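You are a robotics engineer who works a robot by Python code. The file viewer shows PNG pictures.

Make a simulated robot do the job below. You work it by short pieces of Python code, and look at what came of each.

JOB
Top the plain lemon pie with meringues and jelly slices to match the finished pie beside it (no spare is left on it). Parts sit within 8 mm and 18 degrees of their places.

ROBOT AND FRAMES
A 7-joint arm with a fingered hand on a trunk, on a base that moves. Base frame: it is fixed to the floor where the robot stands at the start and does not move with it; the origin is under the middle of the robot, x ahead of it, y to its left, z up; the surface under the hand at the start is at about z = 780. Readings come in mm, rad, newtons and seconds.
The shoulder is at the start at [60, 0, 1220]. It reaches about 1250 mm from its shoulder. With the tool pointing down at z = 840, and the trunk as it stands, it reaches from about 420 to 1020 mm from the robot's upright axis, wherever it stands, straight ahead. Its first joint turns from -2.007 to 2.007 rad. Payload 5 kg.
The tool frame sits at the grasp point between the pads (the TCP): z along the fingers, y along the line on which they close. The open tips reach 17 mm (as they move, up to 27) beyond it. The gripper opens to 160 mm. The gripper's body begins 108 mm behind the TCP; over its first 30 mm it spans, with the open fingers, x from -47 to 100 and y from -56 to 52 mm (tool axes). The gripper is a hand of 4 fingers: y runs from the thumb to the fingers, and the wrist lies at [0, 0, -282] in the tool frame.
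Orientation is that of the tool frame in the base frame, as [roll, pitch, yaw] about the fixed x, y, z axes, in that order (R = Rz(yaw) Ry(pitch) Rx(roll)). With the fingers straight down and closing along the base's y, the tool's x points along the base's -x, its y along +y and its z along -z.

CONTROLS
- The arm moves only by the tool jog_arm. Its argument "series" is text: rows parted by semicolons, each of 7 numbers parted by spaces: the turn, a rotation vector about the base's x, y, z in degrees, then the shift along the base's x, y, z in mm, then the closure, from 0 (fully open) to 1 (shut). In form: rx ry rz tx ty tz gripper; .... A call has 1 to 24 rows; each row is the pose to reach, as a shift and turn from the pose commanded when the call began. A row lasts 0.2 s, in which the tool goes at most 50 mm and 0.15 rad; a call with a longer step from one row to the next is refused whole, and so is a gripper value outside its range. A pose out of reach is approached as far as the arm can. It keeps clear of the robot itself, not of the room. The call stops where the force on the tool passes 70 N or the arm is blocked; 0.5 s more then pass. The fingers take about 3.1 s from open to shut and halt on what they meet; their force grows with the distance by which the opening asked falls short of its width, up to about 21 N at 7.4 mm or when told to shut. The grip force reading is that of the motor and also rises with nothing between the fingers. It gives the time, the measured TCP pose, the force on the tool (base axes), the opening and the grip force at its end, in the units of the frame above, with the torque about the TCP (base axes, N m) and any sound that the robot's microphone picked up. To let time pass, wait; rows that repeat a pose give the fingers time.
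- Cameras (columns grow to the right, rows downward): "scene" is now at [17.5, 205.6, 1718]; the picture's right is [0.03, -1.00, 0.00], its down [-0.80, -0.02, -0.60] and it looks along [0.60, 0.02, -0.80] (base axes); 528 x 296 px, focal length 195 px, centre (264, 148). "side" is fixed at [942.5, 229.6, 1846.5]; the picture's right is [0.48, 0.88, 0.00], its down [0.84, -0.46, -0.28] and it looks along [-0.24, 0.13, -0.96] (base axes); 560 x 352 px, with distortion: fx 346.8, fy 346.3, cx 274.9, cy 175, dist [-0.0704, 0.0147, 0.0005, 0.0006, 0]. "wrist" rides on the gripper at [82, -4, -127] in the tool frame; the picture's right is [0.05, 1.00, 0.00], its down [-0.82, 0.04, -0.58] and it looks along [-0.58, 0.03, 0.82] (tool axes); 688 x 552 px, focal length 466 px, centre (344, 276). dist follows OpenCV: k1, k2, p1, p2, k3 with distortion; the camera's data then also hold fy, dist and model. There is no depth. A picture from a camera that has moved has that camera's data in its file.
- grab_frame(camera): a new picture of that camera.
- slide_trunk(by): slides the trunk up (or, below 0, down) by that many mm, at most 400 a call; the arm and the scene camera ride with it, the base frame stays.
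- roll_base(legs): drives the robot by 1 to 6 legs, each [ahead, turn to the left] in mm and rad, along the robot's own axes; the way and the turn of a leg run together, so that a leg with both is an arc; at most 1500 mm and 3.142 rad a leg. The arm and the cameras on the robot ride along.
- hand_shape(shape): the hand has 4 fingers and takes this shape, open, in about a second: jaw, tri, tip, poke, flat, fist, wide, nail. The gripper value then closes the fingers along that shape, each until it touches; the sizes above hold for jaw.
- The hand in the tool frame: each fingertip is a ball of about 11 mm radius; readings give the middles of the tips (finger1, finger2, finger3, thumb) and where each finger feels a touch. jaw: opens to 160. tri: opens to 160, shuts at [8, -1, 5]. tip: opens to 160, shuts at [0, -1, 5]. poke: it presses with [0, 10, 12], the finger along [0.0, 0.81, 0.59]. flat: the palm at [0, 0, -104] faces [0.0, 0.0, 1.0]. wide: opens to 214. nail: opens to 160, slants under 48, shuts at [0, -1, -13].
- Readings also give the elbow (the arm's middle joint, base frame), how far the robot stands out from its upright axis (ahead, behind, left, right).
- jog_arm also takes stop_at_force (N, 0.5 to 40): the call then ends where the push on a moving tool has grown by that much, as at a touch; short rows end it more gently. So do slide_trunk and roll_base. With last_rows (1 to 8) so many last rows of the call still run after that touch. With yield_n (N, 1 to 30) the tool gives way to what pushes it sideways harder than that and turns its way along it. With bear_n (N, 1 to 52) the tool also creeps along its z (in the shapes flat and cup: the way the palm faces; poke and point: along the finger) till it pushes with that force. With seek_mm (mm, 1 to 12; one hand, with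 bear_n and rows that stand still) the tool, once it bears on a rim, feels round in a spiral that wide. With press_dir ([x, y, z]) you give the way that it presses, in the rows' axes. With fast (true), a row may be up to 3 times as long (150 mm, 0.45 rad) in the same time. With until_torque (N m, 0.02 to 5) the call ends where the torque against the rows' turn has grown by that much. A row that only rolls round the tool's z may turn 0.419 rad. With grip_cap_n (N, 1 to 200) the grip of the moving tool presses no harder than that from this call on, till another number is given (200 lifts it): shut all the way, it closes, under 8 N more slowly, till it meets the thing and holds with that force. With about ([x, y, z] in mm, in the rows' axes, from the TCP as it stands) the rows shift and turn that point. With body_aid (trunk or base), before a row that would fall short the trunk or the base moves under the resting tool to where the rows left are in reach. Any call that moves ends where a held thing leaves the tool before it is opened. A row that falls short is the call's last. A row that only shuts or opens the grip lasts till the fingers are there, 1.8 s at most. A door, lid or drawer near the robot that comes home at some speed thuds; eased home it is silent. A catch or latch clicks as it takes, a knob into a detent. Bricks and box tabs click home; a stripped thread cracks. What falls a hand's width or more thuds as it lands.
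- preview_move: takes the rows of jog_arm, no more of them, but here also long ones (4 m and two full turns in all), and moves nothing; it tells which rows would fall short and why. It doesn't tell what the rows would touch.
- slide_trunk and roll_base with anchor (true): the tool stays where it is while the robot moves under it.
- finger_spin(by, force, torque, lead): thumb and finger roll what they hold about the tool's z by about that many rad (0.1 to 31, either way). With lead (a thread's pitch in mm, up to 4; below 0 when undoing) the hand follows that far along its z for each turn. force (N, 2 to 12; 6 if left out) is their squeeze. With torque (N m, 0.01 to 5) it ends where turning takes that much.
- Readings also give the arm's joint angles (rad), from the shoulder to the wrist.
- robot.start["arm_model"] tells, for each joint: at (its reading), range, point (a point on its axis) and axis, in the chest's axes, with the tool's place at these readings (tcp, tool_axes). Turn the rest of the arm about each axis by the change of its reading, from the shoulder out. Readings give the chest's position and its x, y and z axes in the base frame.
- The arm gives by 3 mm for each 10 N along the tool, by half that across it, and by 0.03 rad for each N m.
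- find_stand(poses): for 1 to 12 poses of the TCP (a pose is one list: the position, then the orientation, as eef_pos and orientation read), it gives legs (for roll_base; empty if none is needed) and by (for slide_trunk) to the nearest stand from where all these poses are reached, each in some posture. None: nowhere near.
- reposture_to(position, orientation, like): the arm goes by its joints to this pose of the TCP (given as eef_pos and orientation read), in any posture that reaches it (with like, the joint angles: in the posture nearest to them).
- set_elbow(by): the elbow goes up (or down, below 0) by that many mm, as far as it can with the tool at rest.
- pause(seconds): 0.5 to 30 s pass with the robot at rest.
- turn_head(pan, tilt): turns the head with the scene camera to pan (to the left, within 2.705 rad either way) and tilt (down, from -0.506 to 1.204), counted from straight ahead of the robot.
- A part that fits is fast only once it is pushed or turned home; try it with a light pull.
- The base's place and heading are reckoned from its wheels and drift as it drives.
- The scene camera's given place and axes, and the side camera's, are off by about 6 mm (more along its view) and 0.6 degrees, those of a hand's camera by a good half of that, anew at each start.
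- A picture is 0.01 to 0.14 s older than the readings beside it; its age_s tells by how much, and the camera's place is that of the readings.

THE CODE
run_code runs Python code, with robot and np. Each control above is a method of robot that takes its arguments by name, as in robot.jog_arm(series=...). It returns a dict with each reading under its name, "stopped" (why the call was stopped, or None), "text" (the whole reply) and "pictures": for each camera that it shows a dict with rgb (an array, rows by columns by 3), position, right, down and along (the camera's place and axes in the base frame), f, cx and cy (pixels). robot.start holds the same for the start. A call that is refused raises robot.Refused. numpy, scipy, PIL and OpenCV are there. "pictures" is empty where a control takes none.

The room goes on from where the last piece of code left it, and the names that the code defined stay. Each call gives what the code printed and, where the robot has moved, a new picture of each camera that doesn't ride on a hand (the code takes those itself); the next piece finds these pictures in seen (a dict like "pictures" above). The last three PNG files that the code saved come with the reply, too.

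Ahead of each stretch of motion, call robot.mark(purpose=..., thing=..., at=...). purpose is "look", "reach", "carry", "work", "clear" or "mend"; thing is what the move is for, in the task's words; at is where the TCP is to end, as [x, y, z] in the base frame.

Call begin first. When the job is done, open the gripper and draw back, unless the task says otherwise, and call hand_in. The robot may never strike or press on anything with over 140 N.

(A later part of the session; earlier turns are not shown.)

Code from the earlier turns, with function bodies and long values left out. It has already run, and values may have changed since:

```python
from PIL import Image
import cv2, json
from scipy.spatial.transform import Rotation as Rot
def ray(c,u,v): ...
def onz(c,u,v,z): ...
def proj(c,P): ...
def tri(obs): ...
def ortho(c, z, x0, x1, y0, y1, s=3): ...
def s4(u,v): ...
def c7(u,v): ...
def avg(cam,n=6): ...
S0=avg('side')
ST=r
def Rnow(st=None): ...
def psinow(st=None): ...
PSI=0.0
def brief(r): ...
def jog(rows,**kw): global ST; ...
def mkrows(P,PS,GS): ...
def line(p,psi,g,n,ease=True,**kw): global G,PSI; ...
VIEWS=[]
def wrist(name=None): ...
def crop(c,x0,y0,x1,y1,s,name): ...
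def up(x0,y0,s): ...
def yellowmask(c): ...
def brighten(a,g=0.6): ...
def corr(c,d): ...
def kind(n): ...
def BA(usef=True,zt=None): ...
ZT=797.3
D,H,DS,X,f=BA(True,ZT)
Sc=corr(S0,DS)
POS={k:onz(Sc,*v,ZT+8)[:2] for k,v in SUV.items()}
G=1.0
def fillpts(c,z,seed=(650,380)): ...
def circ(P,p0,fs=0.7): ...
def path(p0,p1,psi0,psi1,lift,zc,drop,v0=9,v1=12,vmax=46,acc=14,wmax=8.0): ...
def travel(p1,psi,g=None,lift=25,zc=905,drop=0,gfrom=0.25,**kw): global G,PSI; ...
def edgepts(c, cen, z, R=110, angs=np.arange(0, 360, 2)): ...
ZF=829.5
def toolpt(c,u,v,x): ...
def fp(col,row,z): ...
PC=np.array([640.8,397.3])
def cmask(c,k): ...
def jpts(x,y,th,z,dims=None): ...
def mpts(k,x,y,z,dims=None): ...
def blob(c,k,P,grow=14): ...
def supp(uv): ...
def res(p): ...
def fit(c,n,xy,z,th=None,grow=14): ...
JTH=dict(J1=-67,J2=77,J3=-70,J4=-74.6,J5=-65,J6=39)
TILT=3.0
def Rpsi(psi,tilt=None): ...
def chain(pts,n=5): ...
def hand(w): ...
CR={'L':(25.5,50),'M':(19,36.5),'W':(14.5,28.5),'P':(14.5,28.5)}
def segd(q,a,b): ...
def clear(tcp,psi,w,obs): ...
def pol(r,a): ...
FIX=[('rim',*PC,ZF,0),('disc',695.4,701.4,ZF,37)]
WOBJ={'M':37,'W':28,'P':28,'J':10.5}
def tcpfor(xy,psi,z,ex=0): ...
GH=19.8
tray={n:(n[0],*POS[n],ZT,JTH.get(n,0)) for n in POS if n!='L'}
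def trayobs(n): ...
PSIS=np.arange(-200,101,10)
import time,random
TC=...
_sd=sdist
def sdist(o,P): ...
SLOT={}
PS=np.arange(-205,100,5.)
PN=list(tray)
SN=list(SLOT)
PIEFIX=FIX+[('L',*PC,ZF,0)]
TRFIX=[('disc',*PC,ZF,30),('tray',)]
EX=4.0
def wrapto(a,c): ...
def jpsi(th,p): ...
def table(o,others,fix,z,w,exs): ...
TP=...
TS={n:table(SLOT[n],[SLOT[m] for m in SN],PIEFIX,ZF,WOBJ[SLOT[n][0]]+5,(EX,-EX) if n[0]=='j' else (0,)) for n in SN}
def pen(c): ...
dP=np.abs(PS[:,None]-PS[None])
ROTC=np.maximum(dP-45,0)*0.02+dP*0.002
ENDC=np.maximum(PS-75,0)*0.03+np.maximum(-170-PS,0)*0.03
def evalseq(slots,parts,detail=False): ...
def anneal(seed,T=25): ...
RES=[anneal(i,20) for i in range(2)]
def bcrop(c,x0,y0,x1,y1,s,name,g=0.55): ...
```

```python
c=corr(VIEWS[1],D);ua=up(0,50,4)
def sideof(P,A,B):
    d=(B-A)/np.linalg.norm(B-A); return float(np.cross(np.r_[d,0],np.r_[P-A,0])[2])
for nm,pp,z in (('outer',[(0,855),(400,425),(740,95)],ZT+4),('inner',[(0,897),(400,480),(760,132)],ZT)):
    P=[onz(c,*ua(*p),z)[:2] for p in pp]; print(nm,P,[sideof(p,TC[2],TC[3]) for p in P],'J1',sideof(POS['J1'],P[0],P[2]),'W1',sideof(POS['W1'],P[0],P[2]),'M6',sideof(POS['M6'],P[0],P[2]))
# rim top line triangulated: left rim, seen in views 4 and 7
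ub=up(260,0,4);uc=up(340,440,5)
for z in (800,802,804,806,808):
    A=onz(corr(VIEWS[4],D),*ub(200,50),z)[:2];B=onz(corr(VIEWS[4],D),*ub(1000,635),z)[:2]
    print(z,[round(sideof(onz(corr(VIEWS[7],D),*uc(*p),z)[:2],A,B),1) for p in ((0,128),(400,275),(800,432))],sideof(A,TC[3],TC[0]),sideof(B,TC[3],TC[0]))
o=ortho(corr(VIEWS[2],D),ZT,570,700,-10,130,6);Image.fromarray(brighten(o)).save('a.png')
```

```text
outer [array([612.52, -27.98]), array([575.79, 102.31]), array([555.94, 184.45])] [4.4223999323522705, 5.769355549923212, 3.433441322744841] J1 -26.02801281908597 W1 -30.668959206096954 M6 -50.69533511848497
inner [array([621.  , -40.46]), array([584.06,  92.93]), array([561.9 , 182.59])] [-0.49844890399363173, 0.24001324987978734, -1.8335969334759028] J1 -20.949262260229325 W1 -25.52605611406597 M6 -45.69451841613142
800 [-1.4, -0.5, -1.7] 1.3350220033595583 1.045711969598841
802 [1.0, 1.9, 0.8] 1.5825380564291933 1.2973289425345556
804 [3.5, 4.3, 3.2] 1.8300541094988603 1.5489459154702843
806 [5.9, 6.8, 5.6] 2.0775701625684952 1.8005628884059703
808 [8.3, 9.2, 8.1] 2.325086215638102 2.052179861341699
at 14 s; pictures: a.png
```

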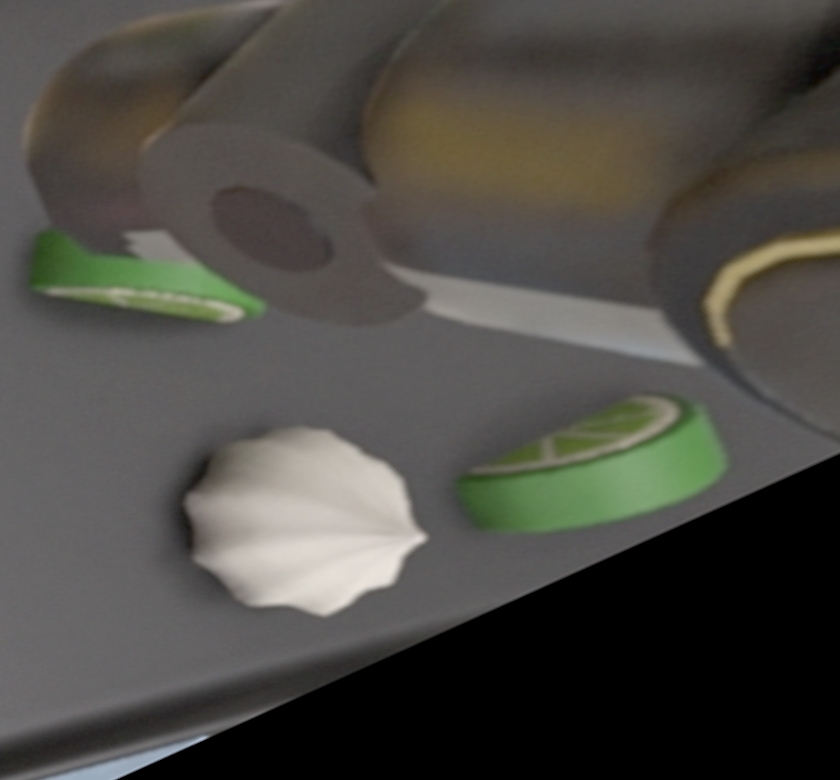

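```python
cen=TC.mean(0)
def sdist(o,P):
    if o[0]=='tray':
        out=[]
        for i in range(4):
            a,b=TC[i],TC[(i+1)%4];n=(a+b)/2-cen;n/=np.linalg.norm(n);off=3.0 if i==2 else 0
            out.append(segd(P[:,:2],a+n*off,b+n*off))
        return np.hypot(np.maximum(np.min(out,0)-2.5,0),np.maximum(P[:,2]-(ZT+5),0))
    return _sd(o,P)
EXS=(4.,-4.,0.)
TP={n:table(tray[n],[tray[m] for m in PN],TRFIX if n!='J1' else TRFIX[:1],ZT,WOBJ[n[0]]+(7 if n[0]=='J' else 9),EXS if n[0]=='J' else (0,)) for n in PN}
TP['J1'][:2]=-50
TS={n:table(SLOT[n],[SLOT[m] for m in SN],PIEFIX,ZF,WOBJ[SLOT[n][0]]+2,EXS if n[0]=='j' else (0,)) for n in SN}
def pen(c): return np.minimum(np.maximum(5.5-c,0)**2*0.08,300)
def evalseq(slots,parts,detail=False,psi0=-45):
    rem=np.array([n in sum(parts.values(),[]) for n in PN]+[True]);pl=np.array([s not in slots for s in SN]+[True])
    V=np.abs(PS-psi0)*1.0;it={k:iter(v) for k,v in parts.items()};log=[]
    for s in slots:
        n=next(it[SLOT[s][0]]);rem[PN.index(n)]=False
        cp=TP[n][:,:,rem].min(2);cs_=TS[s][:,:,pl].min(2)
        A=V[:,None]+ROTC;V1=A.min(0)[None]+pen(cp)+ENDC
        B=V1[:,:,None]+ROTC[None];V2=B.min(1)+1.3*pen(cs_)+ENDC
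        V=V2.min(0);pl[SN.index(s)]=True
        if detail: log.append((s,n,A.argmin(0),B.argmin(1),V2.argmin(0),cp,cs_))
    if not detail: return V.min()
    i=V.argmin();out=[]
    for s,n,b1,b2,e,cp,cs_ in log[::-1]:
        ee=e[i];j=b2[ee,i];out.append((n,float(PS[j]),float(round(cp[ee,j],1)),s,float(PS[i]),float(round(cs_[ee,i],1)),EXS[ee] if n[0]=='J' else 0));i=b1[j]
    return out[::-1]
def anneal(seed,T=25,init=None,t0_=1.5):
    rnd=random.Random(seed)
    slots,parts=init or (['s%d'%i for i in range(6)]+[k+str(i) for i in range(6) for k in 'jm'],{k:[n for n in PN if n[0]==k] for k in 'PWMJ'})
    cur=evalseq(slots,parts);best=(cur,slots,parts);t0=time.time();N=0
    while time.time()-t0<T:
        N+=1;temp=t0_*(0.04)**((time.time()-t0)/T);s=list(slots);p={k:list(v) for k,v in parts.items()}
        u=rnd.random()
        if u<0.15: l=s;rg=range(6)
        elif u<0.55: l=s;rg=range(6,18)
        elif u<0.6:
            d=rnd.randrange(6);s=s[:6]+[x[0]+str((int(x[1])+d)%6) for x in s[6:]];l=None
        else: l=p[rnd.choice('PWMMJJ')];rg=range(len(l))
        if l is not None:
            i,j=rnd.sample(rg,2)
            if rnd.random()<0.5: l[i],l[j]=l[j],l[i]
            else: l.insert(j,l.pop(i))
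        c=evalseq(s,p)
        if c<cur or rnd.random()<np.exp((cur-c)/temp):
            cur,slots,parts=c,s,p
            if c<best[0]:best=(c,s,p)
    print(N)
    return best
RES=[anneal(i,22) for i in range(4)]
for b in sorted(RES,key=lambda b:b[0]):
    print(b[0])
    for x in evalseq(b[1],b[2],True): print(x)
```

```text
13227
12253
13502
10229
29.488311489502728
('P2', -40.0, 5.6, 's2', -40.0, 7.3, 0)
('W3', -20.0, 7.9, 's3', 20.0, 6.1, 0)
('W2', 20.0, 5.6, 's1', 50.0, 6.5, 0)
('P4', 10.0, 8.1, 's0', -10.0, 6.5, 0)
('P3', -30.0, 7.3, 's4', -75.0, 6.9, 0)
('W4', -75.0, 5.6, 's5', -40.0, 3.3, 0)
('J3', -70.0, 13.0, 'j5', -45.0, 6.4, 4.0)
('J5', -65.0, -4.7, 'j1', -105.0, 7.3, 4.0)
('M5', -140.0, 9.1, 'm5', -175.0, 2.7, 0)
('M2', -130.0, 5.0, 'm4', -90.0, 2.7, 0)
('J1', -65.0, 24.1, 'j3', 15.0, 7.3, 0.0)
('M1', -5.0, 6.4, 'm0', 30.0, 2.7, 0)
('M4', 70.0, 6.1, 'm3', 65.0, 2.7, 0)
('J6', 40.0, 22.4, 'j0', 15.0, -0.7, 4.0)
('M3', -30.0, 43.4, 'm2', -30.0, 1.8, 0)
('M6', -45.0, 6.2, 'm1', -55.0, 2.7, 0)
('J4', -75.0, 60.3, 'j4', -105.0, -0.7, 4.0)
('J2', -105.0, 10.4, 'j2', -45.0, -0.7, -4.0)
30.02085750529497
('P3', -15.0, 6.3, 's0', -10.0, 6.5, 0)
('W3', -25.0, 5.5, 's5', -70.0, 6.5, 0)
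('P1', -115.0, 6.1, 's4', -115.0, 7.3, 0)
('W4', -80.0, 5.5, 's1', -80.0, 7.6, 0)
('W2', -55.0, 7.8, 's3', -15.0, 5.8, 0)
('P2', -40.0, 5.6, 's2', -45.0, 3.4, 0)
('J5', -65.0, -4.7, 'j3', 15.0, 7.3, 4.0)
('M4', 70.0, 6.1, 'm3', 65.0, 2.7, 0)
('M5', 15.0, 13.3, 'm2', -30.0, 1.8, 0)
('J3', -70.0, 13.0, 'j1', -105.0, 7.3, 4.0)
('J1', -65.0, 24.1, 'j5', -45.0, 7.3, 0.0)
('M6', -45.0, 6.2, 'm1', -55.0, 2.7, 0)
('M1', -75.0, 14.5, 'm4', -90.0, 2.7, 0)
('M2', -130.0, 5.0, 'm5', -175.0, 2.7, 0)
('J6', -140.0, 10.7, 'j4', -105.0, -0.7, 4.0)
('J4', -75.0, 29.3, 'j2', -45.0, -0.7, -4.0)
('M3', -15.0, 41.0, 'm0', 30.0, 2.7, 0)
('J2', 75.0, 10.4, 'j0', 15.0, -0.7, 4.0)
30.806915730209802
('W3', -20.0, 7.9, 's5', -20.0, 7.3, 0)
('P4', 5.0, 5.9, 's4', 45.0, 5.8, 0)
('P1', 55.0, 5.4, 's0', 25.0, 6.5, 0)
('W2', 0.0, 12.9, 's3', -15.0, 5.8, 0)
('W4', -75.0, 5.6, 's1', -75.0, 5.3, 0)
('P2', -40.0, 5.6, 's2', -45.0, 3.4, 0)
('J3', -70.0, 13.0, 'j4', -105.0, 6.4, 4.0)
('M2', -100.0, 13.6, 'm4', -55.0, 0.9, 0)
('J2', -105.0, 9.6, 'j0', -165.0, 6.4, -4.0)
('M5', -170.0, 7.2, 'm3', -150.0, 2.7, 0)
('M3', -115.0, 5.7, 'm0', -115.0, 2.7, 0)
('J1', -65.0, 22.0, 'j2', -45.0, 7.3, 0.0)
('M6', -45.0, 6.2, 'm5', -30.0, 2.7, 0)
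('J5', -65.0, -4.7, 'j5', -45.0, -0.7, 4.0)
('M1', -35.0, 10.4, 'm2', 5.0, 2.7, 0)
('J6', 40.0, 24.3, 'j3', 15.0, -0.7, -4.0)
('M4', -40.0, 6.0, 'm1', -90.0, 1.8, 0)
('J4', -75.0, 48.1, 'j1', -105.0, -0.7, -4.0)
31.103534846976487
('W4', -75.0, 5.6, 's1', -75.0, 5.3, 0)
('P2', -35.0, 6.0, 's2', -35.0, 7.3, 0)
('P4', 5.0, 5.9, 's0', 5.0, 7.3, 0)
('W2', 5.0, 13.6, 's3', 20.0, 6.1, 0)
('W3', -20.0, 7.9, 's5', -55.0, 7.3, 0)
('P3', -100.0, 9.5, 's4', -100.0, 3.3, 0)
('J3', -70.0, 13.0, 'j2', -45.0, 7.3, 4.0)
('M6', -45.0, 6.2, 'm1', -90.0, 1.8, 0)
('M4', -115.0, 6.1, 'm3', -130.0, 7.3, 0)
('M5', -130.0, 5.9, 'm4', -85.0, 5.9, 0)
('J1', -65.0, 24.1, 'j0', 15.0, 7.3, 0.0)
('M1', -5.0, 6.4, 'm2', 5.0, 2.7, 0)
('J6', 40.0, 24.3, 'j3', 15.0, -0.7, -4.0)
('M2', -30.0, 6.1, 'm5', -30.0, 2.7, 0)
('J5', -65.0, -4.7, 'j4', -105.0, -0.7, 4.0)
('M3', -115.0, 5.7, 'm0', -115.0, 2.7, 0)
('J2', -105.0, 10.4, 'j1', -105.0, -0.7, -4.0)
('J4', -75.0, 60.3, 'j5', -45.0, -0.7, 4.0)
at 14 s; pictures: none, as the robot has not moved
```

```python
PLAN=evalseq(*sorted(RES,key=lambda b:b[0])[0][1:],True)
CMD=np.array([641.2,397.2,850.5]);RC=Rpsi(-45,0);CT=0.0
placed={'L':('L',*PC,ZF,0)}
def send(P,A,GS,T=None,**kw):
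    """absolute poses -> rows from the tracked commanded pose"""
    global CMD,RC,PSI,G,CT
    T=[CT]*len(P) if T is None else T
    rows=[[*(Rpsi(a,t)*RC.inv()).as_rotvec(degrees=True),*(np.array(p)-CMD),g] for p,a,g,t in zip(P,A,GS,T)]
    r=jog(rows,**kw); m=np.array(r['eef_pos'])
    PSI=A[-1];G=GS[-1];CT=T[-1];RC=Rpsi(PSI,CT);CMD=np.array(P[-1],float)
    if r['stopped']: CMD[2]=m[2]
    e=m-CMD; er=(Rnow()*RC.inv()).as_rotvec(); print('   err',e,'rot',np.degrees(er))
    if np.abs(e).max()>6: CMD=m.copy();RC=Rnow();PSI=PSI+(psinow()-PSI+180)%360-180; print('   RESYNC')
    else:
        CMD=CMD+e*[.4,.4,.6]; RC=Rot.from_rotvec(er*0.3)*RC
    return r
def allobs(skip=()):
    return [o for n,o in tray.items() if n not in skip]+[o for n,o in placed.items() if n not in skip]+FIX+[('tray',)]
def heldpts(k,ex):
    if k=='J': return np.array([(ex+x,-1.3,GH-h,r) for x,h,r in((-13,5,5.3),(13,5,5.3),(0,5,5.3),(-8,11,5.3),(8,11,5.3))])
    R_=CR[k][0];return np.array([((R_-5)*np.cos(a),-1.3+(R_-5)*np.sin(a),GH-5,5) for a in np.arange(8)*np.pi/4]+[(0,-1.3,GH-5,5)])
def pathclear(P,A,W,obs,held=None):
    # rows, upsampled and lagged
    P=np.vstack([CMD,P,P[-1],P[-1]]);A=np.r_[PSI,A,A[-1],A[-1]];W=np.r_[W[0],W,W[-1],W[-1]]
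    t=np.arange(0,len(P)-1,.25);Q=np.stack([np.interp(t,np.arange(len(P)),v) for v in (*P.T,A,W)],1)
    for i in range(1,len(Q)): Q[i]=Q[i-1]+(Q[i]-Q[i-1])*0.35
    pts=[];idx=[]
    for i,q in enumerate(Q):
        Hh=np.vstack([*hand(q[4])]+([held] if held is not None else []));pts.append(np.c_[Hh[:,:3]@Rpsi(q[3]).as_matrix().T+q[:3],Hh[:,3]])
    n=len(pts[0]);pts=np.vstack(pts)
    c=np.min([sdist(o,pts[:,:3])-pts[:,3] for o in obs],0).reshape(-1,n).min(1)
    off=np.minimum(np.linalg.norm(Q[:,:2]-P[0,:2],axis=1),np.linalg.norm(Q[:,:2]-P[-1,:2],axis=1))
    return c[off>1.5].min()
def route(p1,psi,w0,w1,obs,held=None,need=11):
    best=None
    for lift in (20,32,45):
        for zc in (885,905,925,945):
            for drop in (0,12,25,40):
                P,A=path(CMD,p1,PSI,psi,lift,zc,drop);n=len(P)
                if best is not None and best[0][0]==0 and n>best[0][1]: continue
                W=w0+(w1-w0)*np.clip((np.arange(1,n+1)/n-0.3)/0.4,0,1)
                c=pathclear(P,A,W,obs,held); key=(round(max(need-c,0),1),n,lift+zc/2+drop)
                if best is None or key<best[0]: best=(key,P,A,W,(lift,zc,drop,round(c,1)))
    print('route',best[4],'rows',len(best[1]))
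    return best[1:4]
def sendlong(P,A,GS,T=None,**kw):
    if len(P)<=24: return send(P,A,GS,T,**kw)
    k=len(P)//2; r=send(P[:k],A[:k],GS[:k],None if T is None else T[:k],**kw)
    if r['stopped']: return r
    return send(P[k:],A[k:],GS[k:],None if T is None else T[k:],**kw)
WOBJ['L']=49
HOV=32
def g_(w): return 1-np.asarray(w,float)/160
def release_and_reach(kheld,n,psi,ex=0,wrel=None,wopen=None,hov=HOV):
    wrel=wrel or WOBJ[kheld]+7; wopen=wopen or WOBJ[n[0]]+12
    o=tray[n];p1=tcpfor(o[1:3],psi,ZT+GH+hov,ex)
    P,A,W=route(p1,psi,wrel,wopen,allobs())
    robot.mark(purpose='clear',thing=NAME[kheld],at=list(map(float,CMD+[0,0,30])))
    send([CMD.copy()],[PSI],[float(g_(wrel))])
    robot.mark(purpose='reach',thing=NAME[n[0]],at=list(map(float,p1-[0,0,hov])))
    T=CT+(TILT-CT)*np.clip((np.arange(1,len(P)+1)/len(P)-0.3)/0.5,0,1)
    return sendlong(P,A,g_(W),T)
NAME={'L':'large meringue','M':'toasted meringue','W':'white meringue','P':'pink meringue','J':'jelly slice'}
def look(n,z=None,o=None,name='a.png'):
    c=corr(wrist(),D);o=o or tray[n]
    p,e,uv=fit(c,n,o[1:3],o[3],o[4] if n[0]=='J' else None)
    im=brighten(c['rgb'],0.8).copy()
    if p is not None:
        cv2.polylines(im,[cv2.convexHull(uv.round().astype(np.int32))],True,(0,255,255),1); print('fit',n,p,'rms',round(e,1),'shift',p[:2]-o[1:3])
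    Image.fromarray(im).save(name); return p,e
release_and_reach('L','P2',-40)
look('P2')
```

```text
route (45, 885, 0, np.float64(14.2)) rows 13
t 15.5 pos [641.1, 397.1, 849.8] ori [-3.139, 0.002, 2.352] F [0.8, -0.1, 0.3] w 54.9 gf 0.2 stop None
   tips [[30.7, 121.3, -10.8], [-0.1, 37.2, 7.3], [-30.2, 121.6, -11.3], [0.4, -40.2, 3.9]] q [-0.538, 0.904, 0.087, 1.667, -0.134, 0.578, -0.077] []
   err [-0.1 -0.1 -0.7] rot [-0.19  0.02 -0.24]
t 18.6 pos [720.2, 8.2, 848.5] ori [3.09, 0.0, 2.441] F [0.8, -0.9, -0.2] w 40.8 gf 0.1 stop None
   tips [[30.3, 118.8, -9.3], [-0.4, 30.1, 4.9], [-29.5, 119.4, -8.8], [0.2, -33.2, 2.9]] q [0.148, 0.855, 0.187, 1.824, -0.23, 0.45, -0.691] []
   err [ 0.33 -0.67 -0.6 ] rot [-0.03  0.03 -0.14]
view 8
fit P2 [719.62   7.2 ] rms 1.0 shift [ 0.41 -0.9 ]
at 19 s; pictures: scene, side, a.png
```

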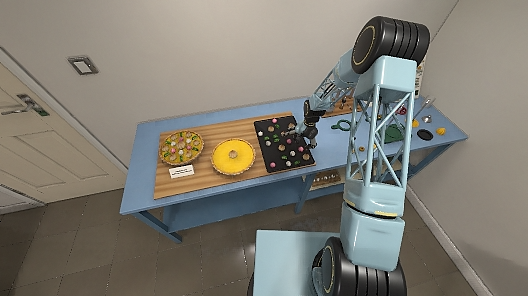

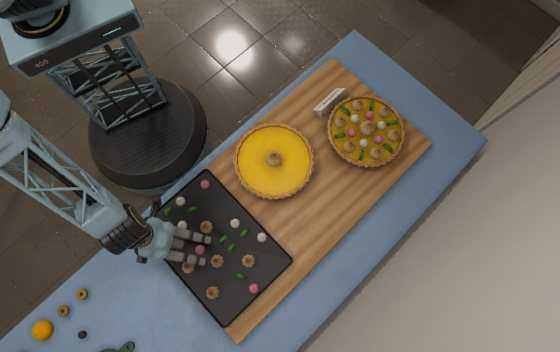

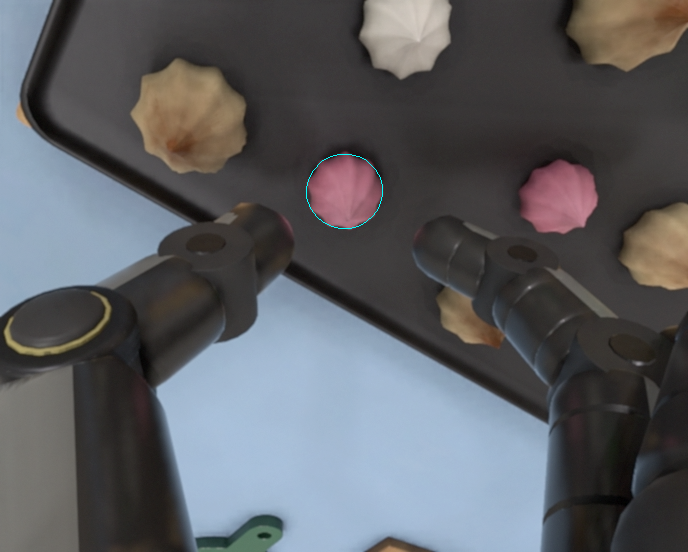

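```python
GH=19.0
HELD={}
def grab(n,p,ex=0,gh=None,cap=3,dy=0):
    gh=gh or GH
    psi=PSI if n[0]!='J' else wrapto(p[2],PSI)
    tray[n]=(n[0],p[0],p[1],ZT,p[2] if n[0]=='J' else 0)
    t=tcpfor(p[:2],psi,ZT+gh,ex); t[:2]+=dy*Rpsi(psi).as_matrix()[:2,1]
    print('clearance',np.round(clear(t,psi,160*(1-G),allobs((n,))),1))
    h=CMD[2]-t[2]
    P=[t+[0,0,h*0.62],t+[0,0,h*0.25],t+[0,0,h*0.06],t,t]
    r=send(P,[psi]*5,[G]*4+[1.0],grip_cap_n=cap)
    HELD.update(n=n,ex=ex,gh=r['eef_pos'][2]-ZT,psi=psi)
    return r
def inhand(name='a.png'):
    n=HELD['n'];c=corr(wrist(),D);tcp=c['tcp'];z=tcp[2]-HELD['gh']
    xy=tcp[:2]+(c['R']@[HELD['ex'],-1.3,5.5])[:2]
    p,e,uv=fit(c,n,xy,z,PSI if n[0]=='J' else None,grow=8)
    im=brighten(c['rgb'],0.8).copy()
    if p is not None:
        cv2.polylines(im,[cv2.convexHull(uv.round().astype(np.int32))],True,(0,255,255),1)
        off=Rot.from_euler('z',-PSI,degrees=True).apply([*(p[:2]-xy),0])[:2]
        print('in hand: offset (unturned axes)',off,'turn',p[2]-PSI if n[0]=='J' else 0,'rms',round(e,1))
        HELD['off']=off;HELD['dth']=p[2]-PSI if n[0]=='J' else 0;HELD['rms']=e
    Image.fromarray(im).save(name)
grab('P2',[719.5,7.4])
inhand()
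```

```text
clearance [4.7 8.6]
t 21.1 pos [719.7, 6.8, 819.0] ori [3.093, 0.001, 2.441] F [-0.1, -0.9, 3.8] w 22.6 gf 3.1 stop None
   tips [[30.3, 118.6, -9.0], [0.2, 20.0, 6.2], [-29.6, 117.5, -9.0], [-0.2, -26.9, 4.2]] q [0.134, 0.904, 0.169, 1.808, -0.239, 0.415, -0.682] [('touch', [None, [1.0, 12.4, 10.0], None, [2.2, -24.6, 13.9]])]
   err [-0.45 -1.37  2.7 ] rot [-0.2   0.1  -0.14]
view 9
in hand: offset (unturned axes) [-1.89 -0.46] turn 0 rms 2.8
at 21 s; pictures: scene, side, a.png
```

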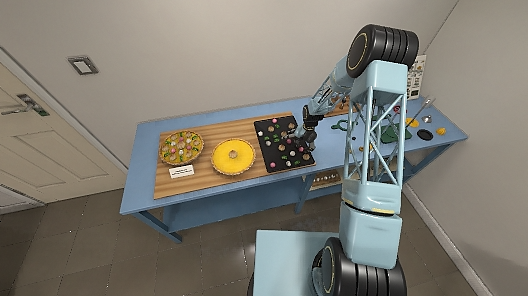

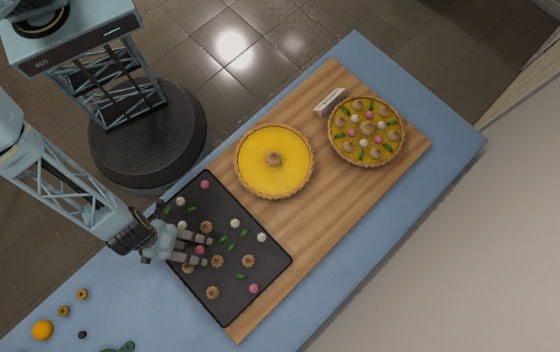

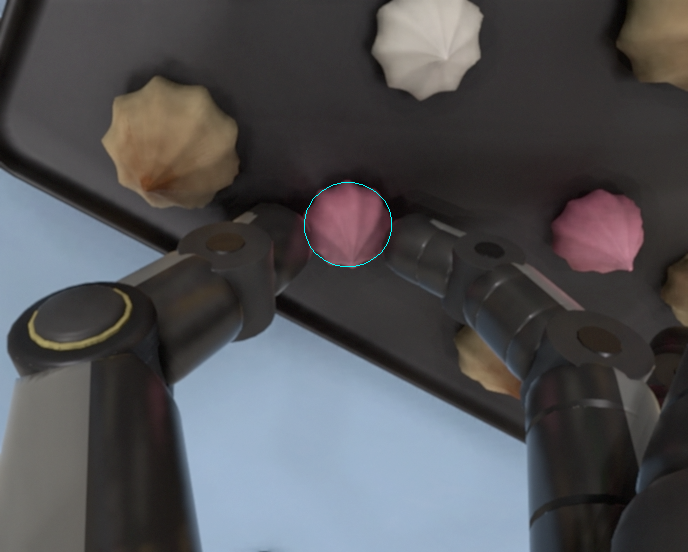

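```python
CMD[2]=817.2
robot.mark(purpose='carry',thing='pink meringue',at=[*map(float,SLOT['s2'][1:3]),850.])
send([CMD+[0,0,6],CMD+[0,0,20]],[PSI]*2,[1,1])
inhand()
bcrop(VIEWS[9],230,150,480,320,4,'b.png');bcrop(VIEWS[10],230,150,480,320,4,'c.png')
```

```text
t 22.2 pos [720.0, 7.7, 833.8] ori [3.09, 0.001, 2.439] F [1.2, 0.6, -0.1] w 9.8 gf 0.0 stop stopped in row 2: the held thing left the tool; the commanded pose is now the measured one
   tips [[30.3, 124.3, -13.9], [0.3, 12.8, 5.7], [-30.3, 123.3, -13.7], [-0.5, -19.6, 4.0]] q [0.143, 0.878, 0.18, 1.819, -0.236, 0.429, -0.688] []
   err [0.03 0.08 0.  ] rot [-0.07 -0.02 -0.26]
view 10
in hand: offset (unturned axes) [-12.01  -1.05] turn 0 rms 7.6
at 23 s; pictures: scene, side, a.png, b.png, c.png
```

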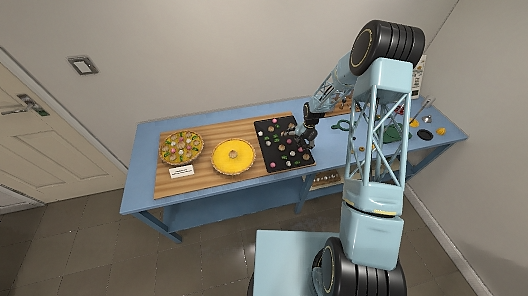

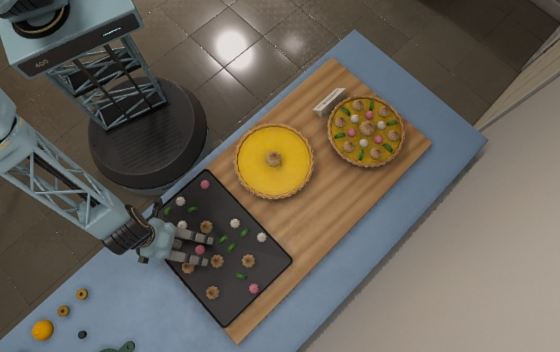

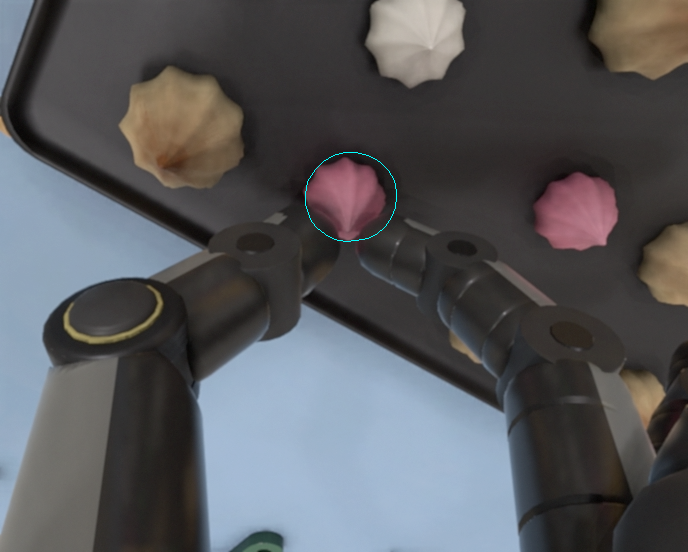

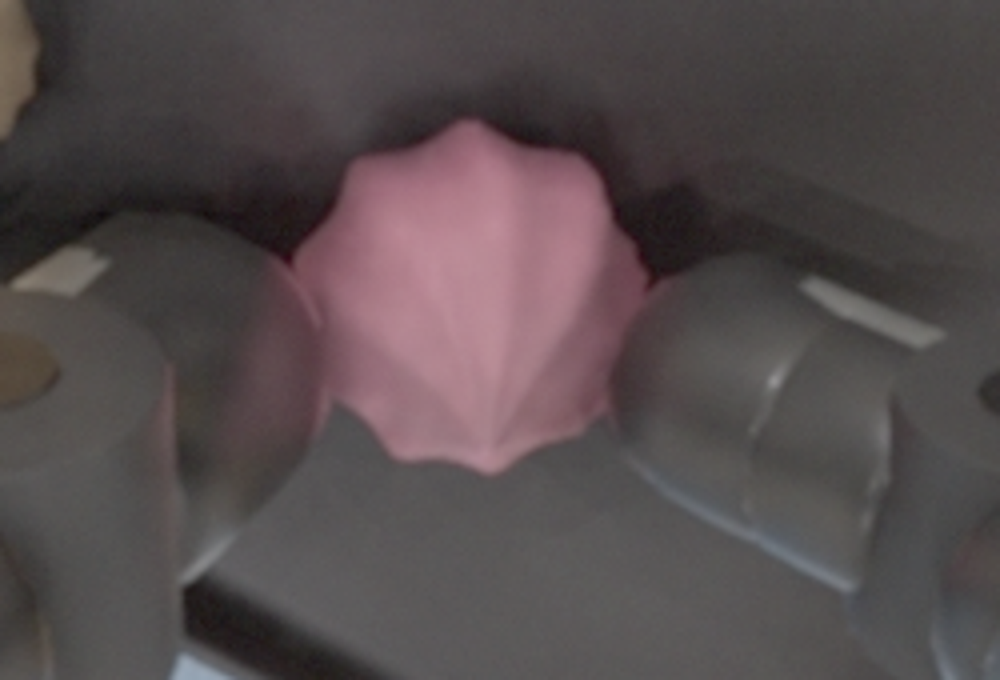

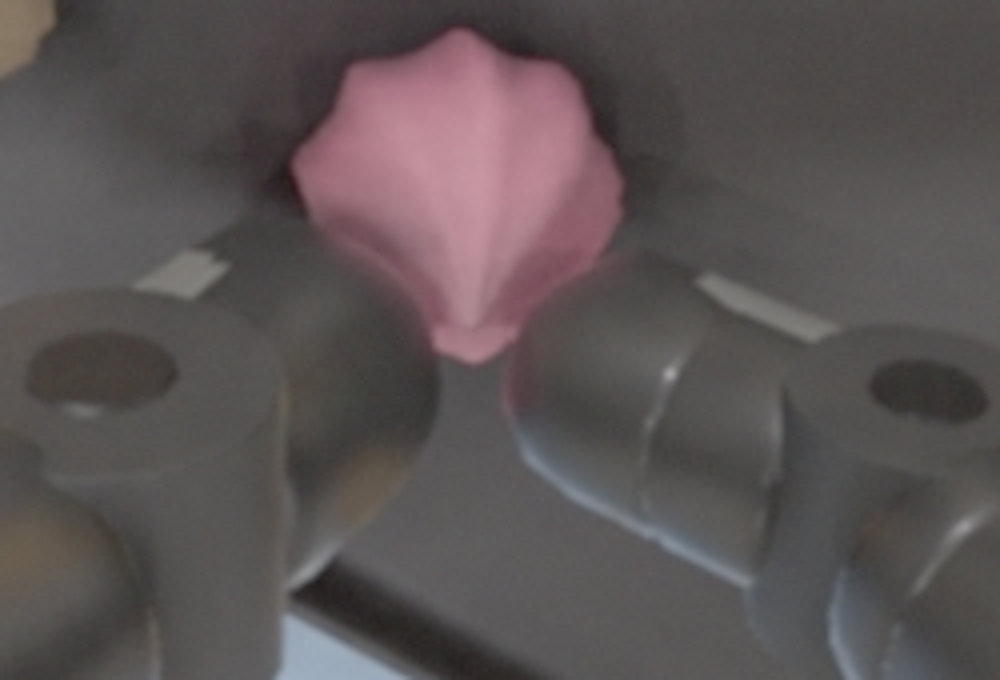

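```python
TILT=0.0
p,e=look('P2',name='b.png')
t=tcpfor([719.3,7.3],-40,ZT+18.5)
print(clear(t,-40,38,allobs(('P2',))))
robot.mark(purpose='mend',thing='pink meringue',at=list(map(float,t)))
g=float(g_(38))
send([CMD.copy(),[t[0],t[1],830],[t[0],t[1],824]],[-40]*3,[g]*3,[3,1,0])
r=send([[t[0],t[1],z] for z in (821,818.5,816,813.5,812)],[-40]*5,[g]*5,stop_at_force=1.5)
wrist('a.png');
```

```text
view 11
fit P2 [715.24   8.44] rms 3.2 shift [-4.26  1.04]
[np.float64(5.731176023750038), np.float64(3.1944834904270536)]
t 23.6 pos [721.0, 7.2, 824.6] ori [3.138, 0.001, 2.441] F [-0.3, 0.5, 0.2] w 39.2 gf 0.1 stop None
   tips [[29.6, 123.5, -15.0], [0.9, 29.0, 6.4], [-30.3, 124.0, -15.3], [0.0, -31.6, 4.1]] q [0.099, 0.897, 0.145, 1.791, -0.246, 0.466, -0.658] []
   err [ 0.86 -1.1   0.6 ] rot [ 0.12 -0.18 -0.14]
t 24.9 pos [718.7, 7.9, 816.9] ori [3.139, 0.001, 2.441] F [-0.1, 0.1, 1.1] w 39.2 gf 0.1 stop stopped in row 4: the force on the tool changed by as much as was asked; the commanded pose now lies on the row's line, as far along as the tool got
   tips [[29.6, 123.5, -15.0], [0.9, 29.0, 6.4], [-30.3, 124.0, -15.3], [0.0, -31.6, 4.1]] q [0.096, 0.909, 0.141, 1.787, -0.248, 0.457, -0.656] [('touch', [None, None, None, [1.8, -34.8, 19.0]])]
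   err [-1.44 -0.4   0.  ] rot [ 0.08 -0.14 -0.14]
view 12
at 25 s; pictures: scene, side, b.png, a.png
```

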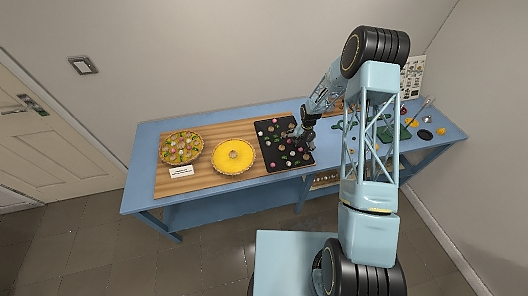

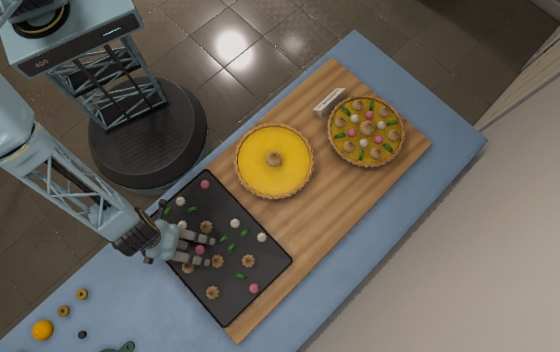

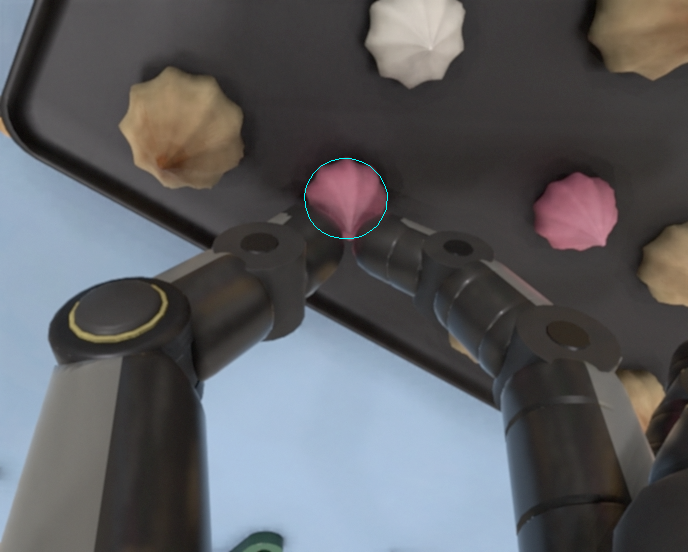

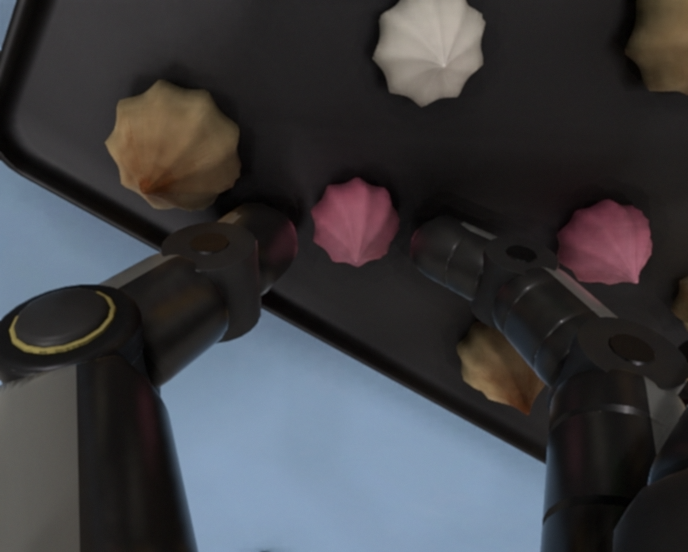

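```python
p,e=look('P2',name='b.png');print(Rnow().as_matrix().T@(np.r_[p,ZT+8]-ST['eef_pos']))
r=send([CMD.copy()],[-40],[1.0],grip_cap_n=4)
HELD.update(n='P2',ex=0,gh=r['eef_pos'][2]-ZT)
inhand()
```

```text
view 13
fit P2 [716.68   9.37] rms 1.3 shift [-2.82  1.97]
[ 2.5  -0.21 11.6 ]
t 25.6 pos [718.7, 7.9, 817.0] ori [3.138, 0.001, 2.441] F [0.1, -0.4, 0.7] w 30.8 gf 0.1 stop None
   tips [[29.6, 123.5, -15.0], [-0.7, 25.4, 6.2], [-30.3, 124.0, -15.3], [0.9, -26.9, 3.8]] q [0.096, 0.909, 0.141, 1.787, -0.248, 0.457, -0.656] [('touch', [None, None, None, [1.4, -30.4, 18.3]])]
   err [-0.86 -0.24  0.1 ] rot [ 0.12 -0.18 -0.14]
view 14
in hand: offset (unturned axes) [-2.37  1.1 ] turn 0 rms 1.5
at 26 s; pictures: scene, side, b.png, a.png
```

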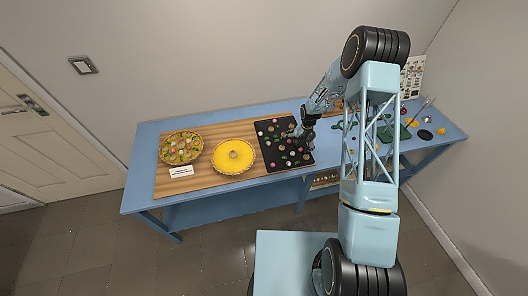

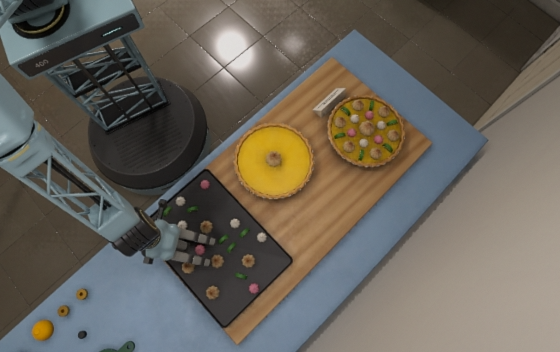

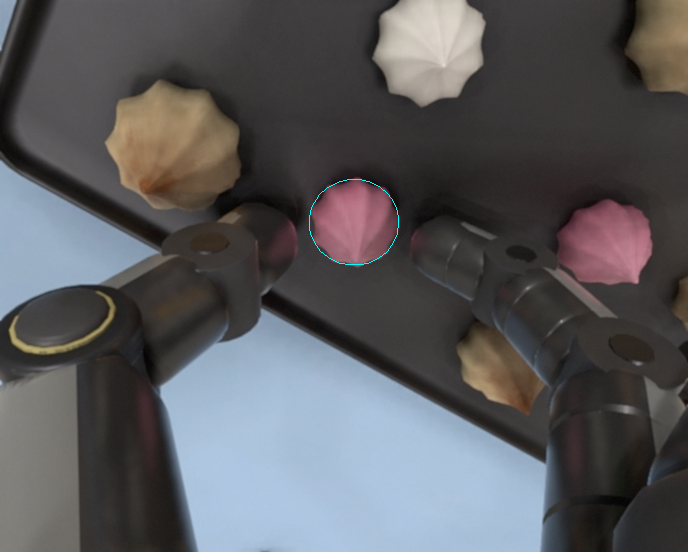

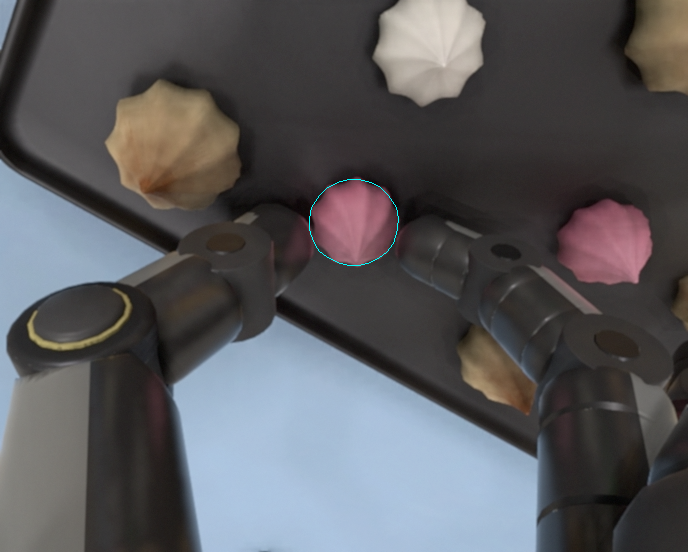

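```python
r=jog([[0,0,0,0,0,0,1]]*2)
inhand()
```

```text
t 26.6 pos [718.8, 8.0, 817.2] ori [3.138, 0.001, 2.441] F [-0.2, 0.3, 1.0] w 23.1 gf 3.9 stop None
   tips [[29.9, 113.0, -5.1], [0.1, 22.0, 5.6], [-30.3, 112.5, -5.6], [0.5, -23.7, 3.8]] q [0.098, 0.909, 0.141, 1.787, -0.248, 0.457, -0.656] [('touch', [None, [2.8, 14.4, 8.7], None, [1.9, -14.4, 8.2]])]
view 15
in hand: offset (unturned axes) [-2.45  0.68] turn 0 rms 1.9
at 27 s; pictures: scene, side, a.png
```

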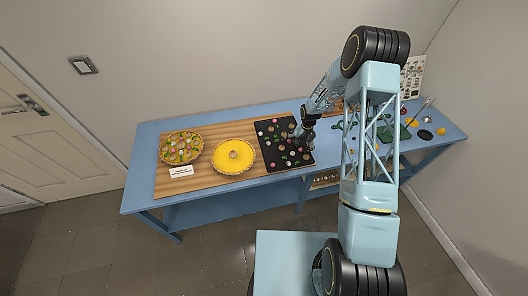

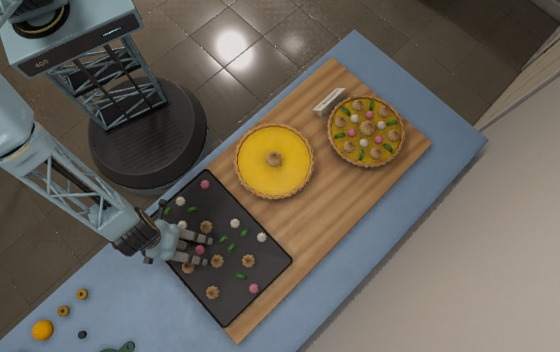

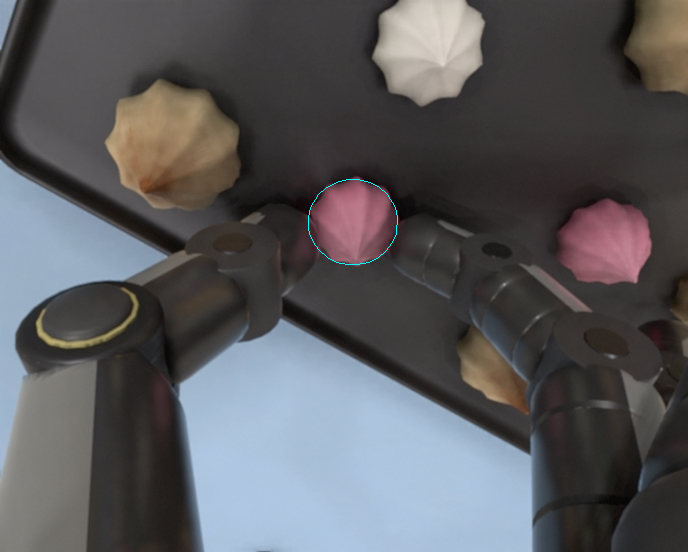

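```python
robot.mark(purpose='carry',thing='pink meringue',at=[*map(float,SLOT['s2'][1:3]),850.])
HELD['gh']=817.2-ZT
send([CMD+[0,0,z] for z in (3,8,15)],[PSI]*3,[1]*3)
inhand()
```

```text
t 27.7 pos [720.2, 7.8, 831.0] ori [-3.141, 0.003, 2.445] F [-0.3, 0.0, 0.2] w 23.1 gf 3.2 stop None
   tips [[29.3, 108.9, -4.1], [0.1, 22.0, 5.6], [-30.4, 109.6, -4.0], [0.5, -23.7, 3.8]] q [0.099, 0.887, 0.145, 1.791, -0.248, 0.482, -0.66] [('touch', [None, [1.6, 14.1, 8.9], None, [1.7, -14.1, 8.0]])]
   err [ 0.98 -0.24 -0.96] rot [-0.14 -0.11  0.09]
view 16
in hand: offset (unturned axes) [-2.43  1.2 ] turn 0 rms 2.0
at 28 s; pictures: scene, side, a.png
```

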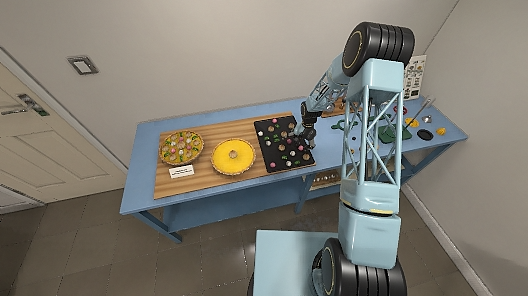

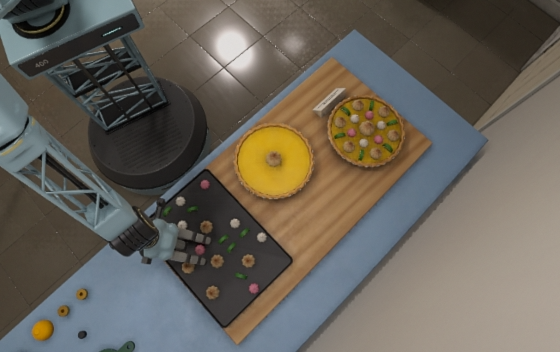

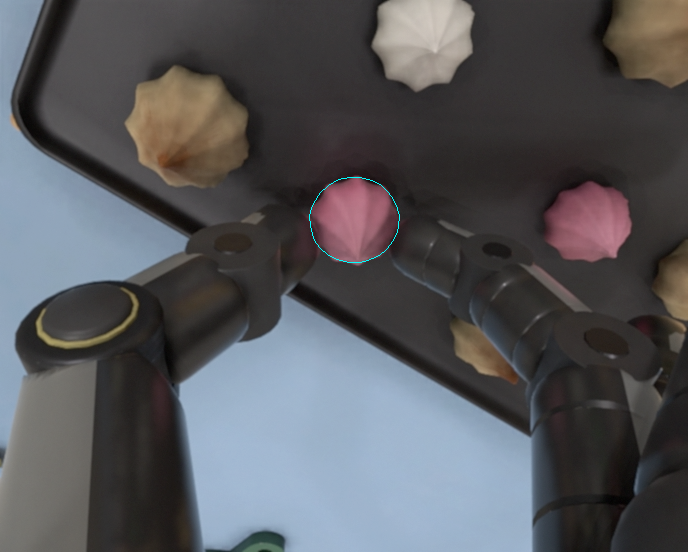

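```python
GH=19.4
def hand(w):
    yf=w/2+10.3;yt=-(w/2+12.5)
    act=np.vstack([chain([(0.5,yf,6.5,11),(0,yf+18,-13,11.5),(0,yf+31,-50,13)]),chain([(0.5,yt,5,12.7),(0,yt-8,-19.5,14),(0,yt-29,-52,16)])])
    idle=np.vstack([chain([(s*30,y,z,11),(s*30,y-8,z-25,12),(s*30,75,-65,13)],4) for s in(1,-1) for y,z in((108,-3),(116,-8),(124,-15))])
    return act,idle
def slot_tcp(s,psi,dz=0,dxy=(0,0)):
    o=SLOT[s];off=Rot.from_euler('z',psi,degrees=True).apply([*HELD.get('off',(0,0)),0])[:2]
    return tcpfor(np.array(o[1:3])+dxy-off,psi,ZF+HELD['gh']+dz,HELD['ex'])
def carry(s,psi,dxy=(0,0),hov=11):
    n=HELD['n'];k=n[0];tray.pop(n,None)
    if k=='J': psi=wrapto(SLOT[s][4],psi)-HELD.get('dth',0)
    HELD.update(s=s,dxy=np.array(dxy,float))
    t=slot_tcp(s,psi,0,dxy);w=WOBJ[k]-3
    print('place clearance',np.round(clear(t,psi,w,allobs()),1),np.round(clear(t,psi,w+10,allobs()),1))
    P,A,W=route(t+[0,0,hov],psi,w,w,allobs(),heldpts(k,HELD['ex']))
    robot.mark(purpose='carry',thing=NAME[k],at=list(map(float,t)))
    return sendlong(P,A,[1.0]*len(P))
def setdown(F=1.3):
    s=HELD['s'];t=slot_tcp(s,PSI,0,HELD['dxy']);z0=CMD[2]
    zs=[z for z in t[2]+np.array([16,12,8,5,2.5,0.5,-1.5,-3.5]) if z<z0-1.5]
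    r=send([[t[0],t[1],z] for z in zs],[PSI]*len(zs),[1.0]*len(zs),stop_at_force=F)
    print('set down: TCP',r['eef_pos'][2]-t[2],'mm over the planned height')
    o=SLOT[s];placed[s]=(o[0],o[1]+HELD['dxy'][0],o[2]+HELD['dxy'][1],ZF,o[4])
    return r
HELD['off']=np.array([-2.0,1.2])
r=carry('s2',-40)
if not r['stopped']:
    inhand('b.png');HELD['off']=np.array([-2.0,1.2])
    if r['width']>20: setdown(); wrist('a.png')
```

```text
place clearance [14.3  3.9] [16.6  3.9]
route (20, 925, 40, np.float64(12.2)) rows 14
t 30.9 pos [607.6, 432.9, 858.8] ori [-3.138, 0.002, 2.446] F [-0.6, 0.2, 0.4] w 23.1 gf 3.2 stop None
   tips [[29.3, 108.9, -4.1], [0.1, 22.0, 5.6], [-30.4, 109.6, -4.0], [0.5, -23.7, 3.8]] q [-0.578, 0.883, 0.127, 1.688, -0.183, 0.583, -0.063] [('touch', [None, [2.1, 13.4, 9.0], None, [2.2, -14.0, 8.1]])]
   err [ 0.93  2.55 -1.6 ] rot [-0.23  0.04  0.15]
view 17
in hand: offset (unturned axes) [-3.83  1.3 ] turn 0 rms 2.7
t 32.8 pos [605.1, 429.6, 848.9] ori [-3.14, 0.002, 2.446] F [0.3, -0.3, 0.6] w 23.2 gf 2.8 stop stopped in row 6: the force on the tool changed by as much as was asked; the commanded pose now lies on the row's line, as far along as the tool got
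   tips [[29.3, 108.9, -4.1], [0.1, 22.0, 5.6], [-30.4, 109.6, -4.0], [0.5, -23.7, 3.8]] q [-0.578, 0.895, 0.124, 1.695, -0.185, 0.564, -0.063] [('touch', [None, [1.5, 14.1, 9.4], None, [2.3, -13.7, 9.0]])]
   err [-1.57 -0.75  0.  ] rot [-0.14 -0.03  0.15]
set down: TCP -0.5000000000001137 mm over the planned height
view 18
at 33 s; pictures: scene, side, b.png, a.png
```

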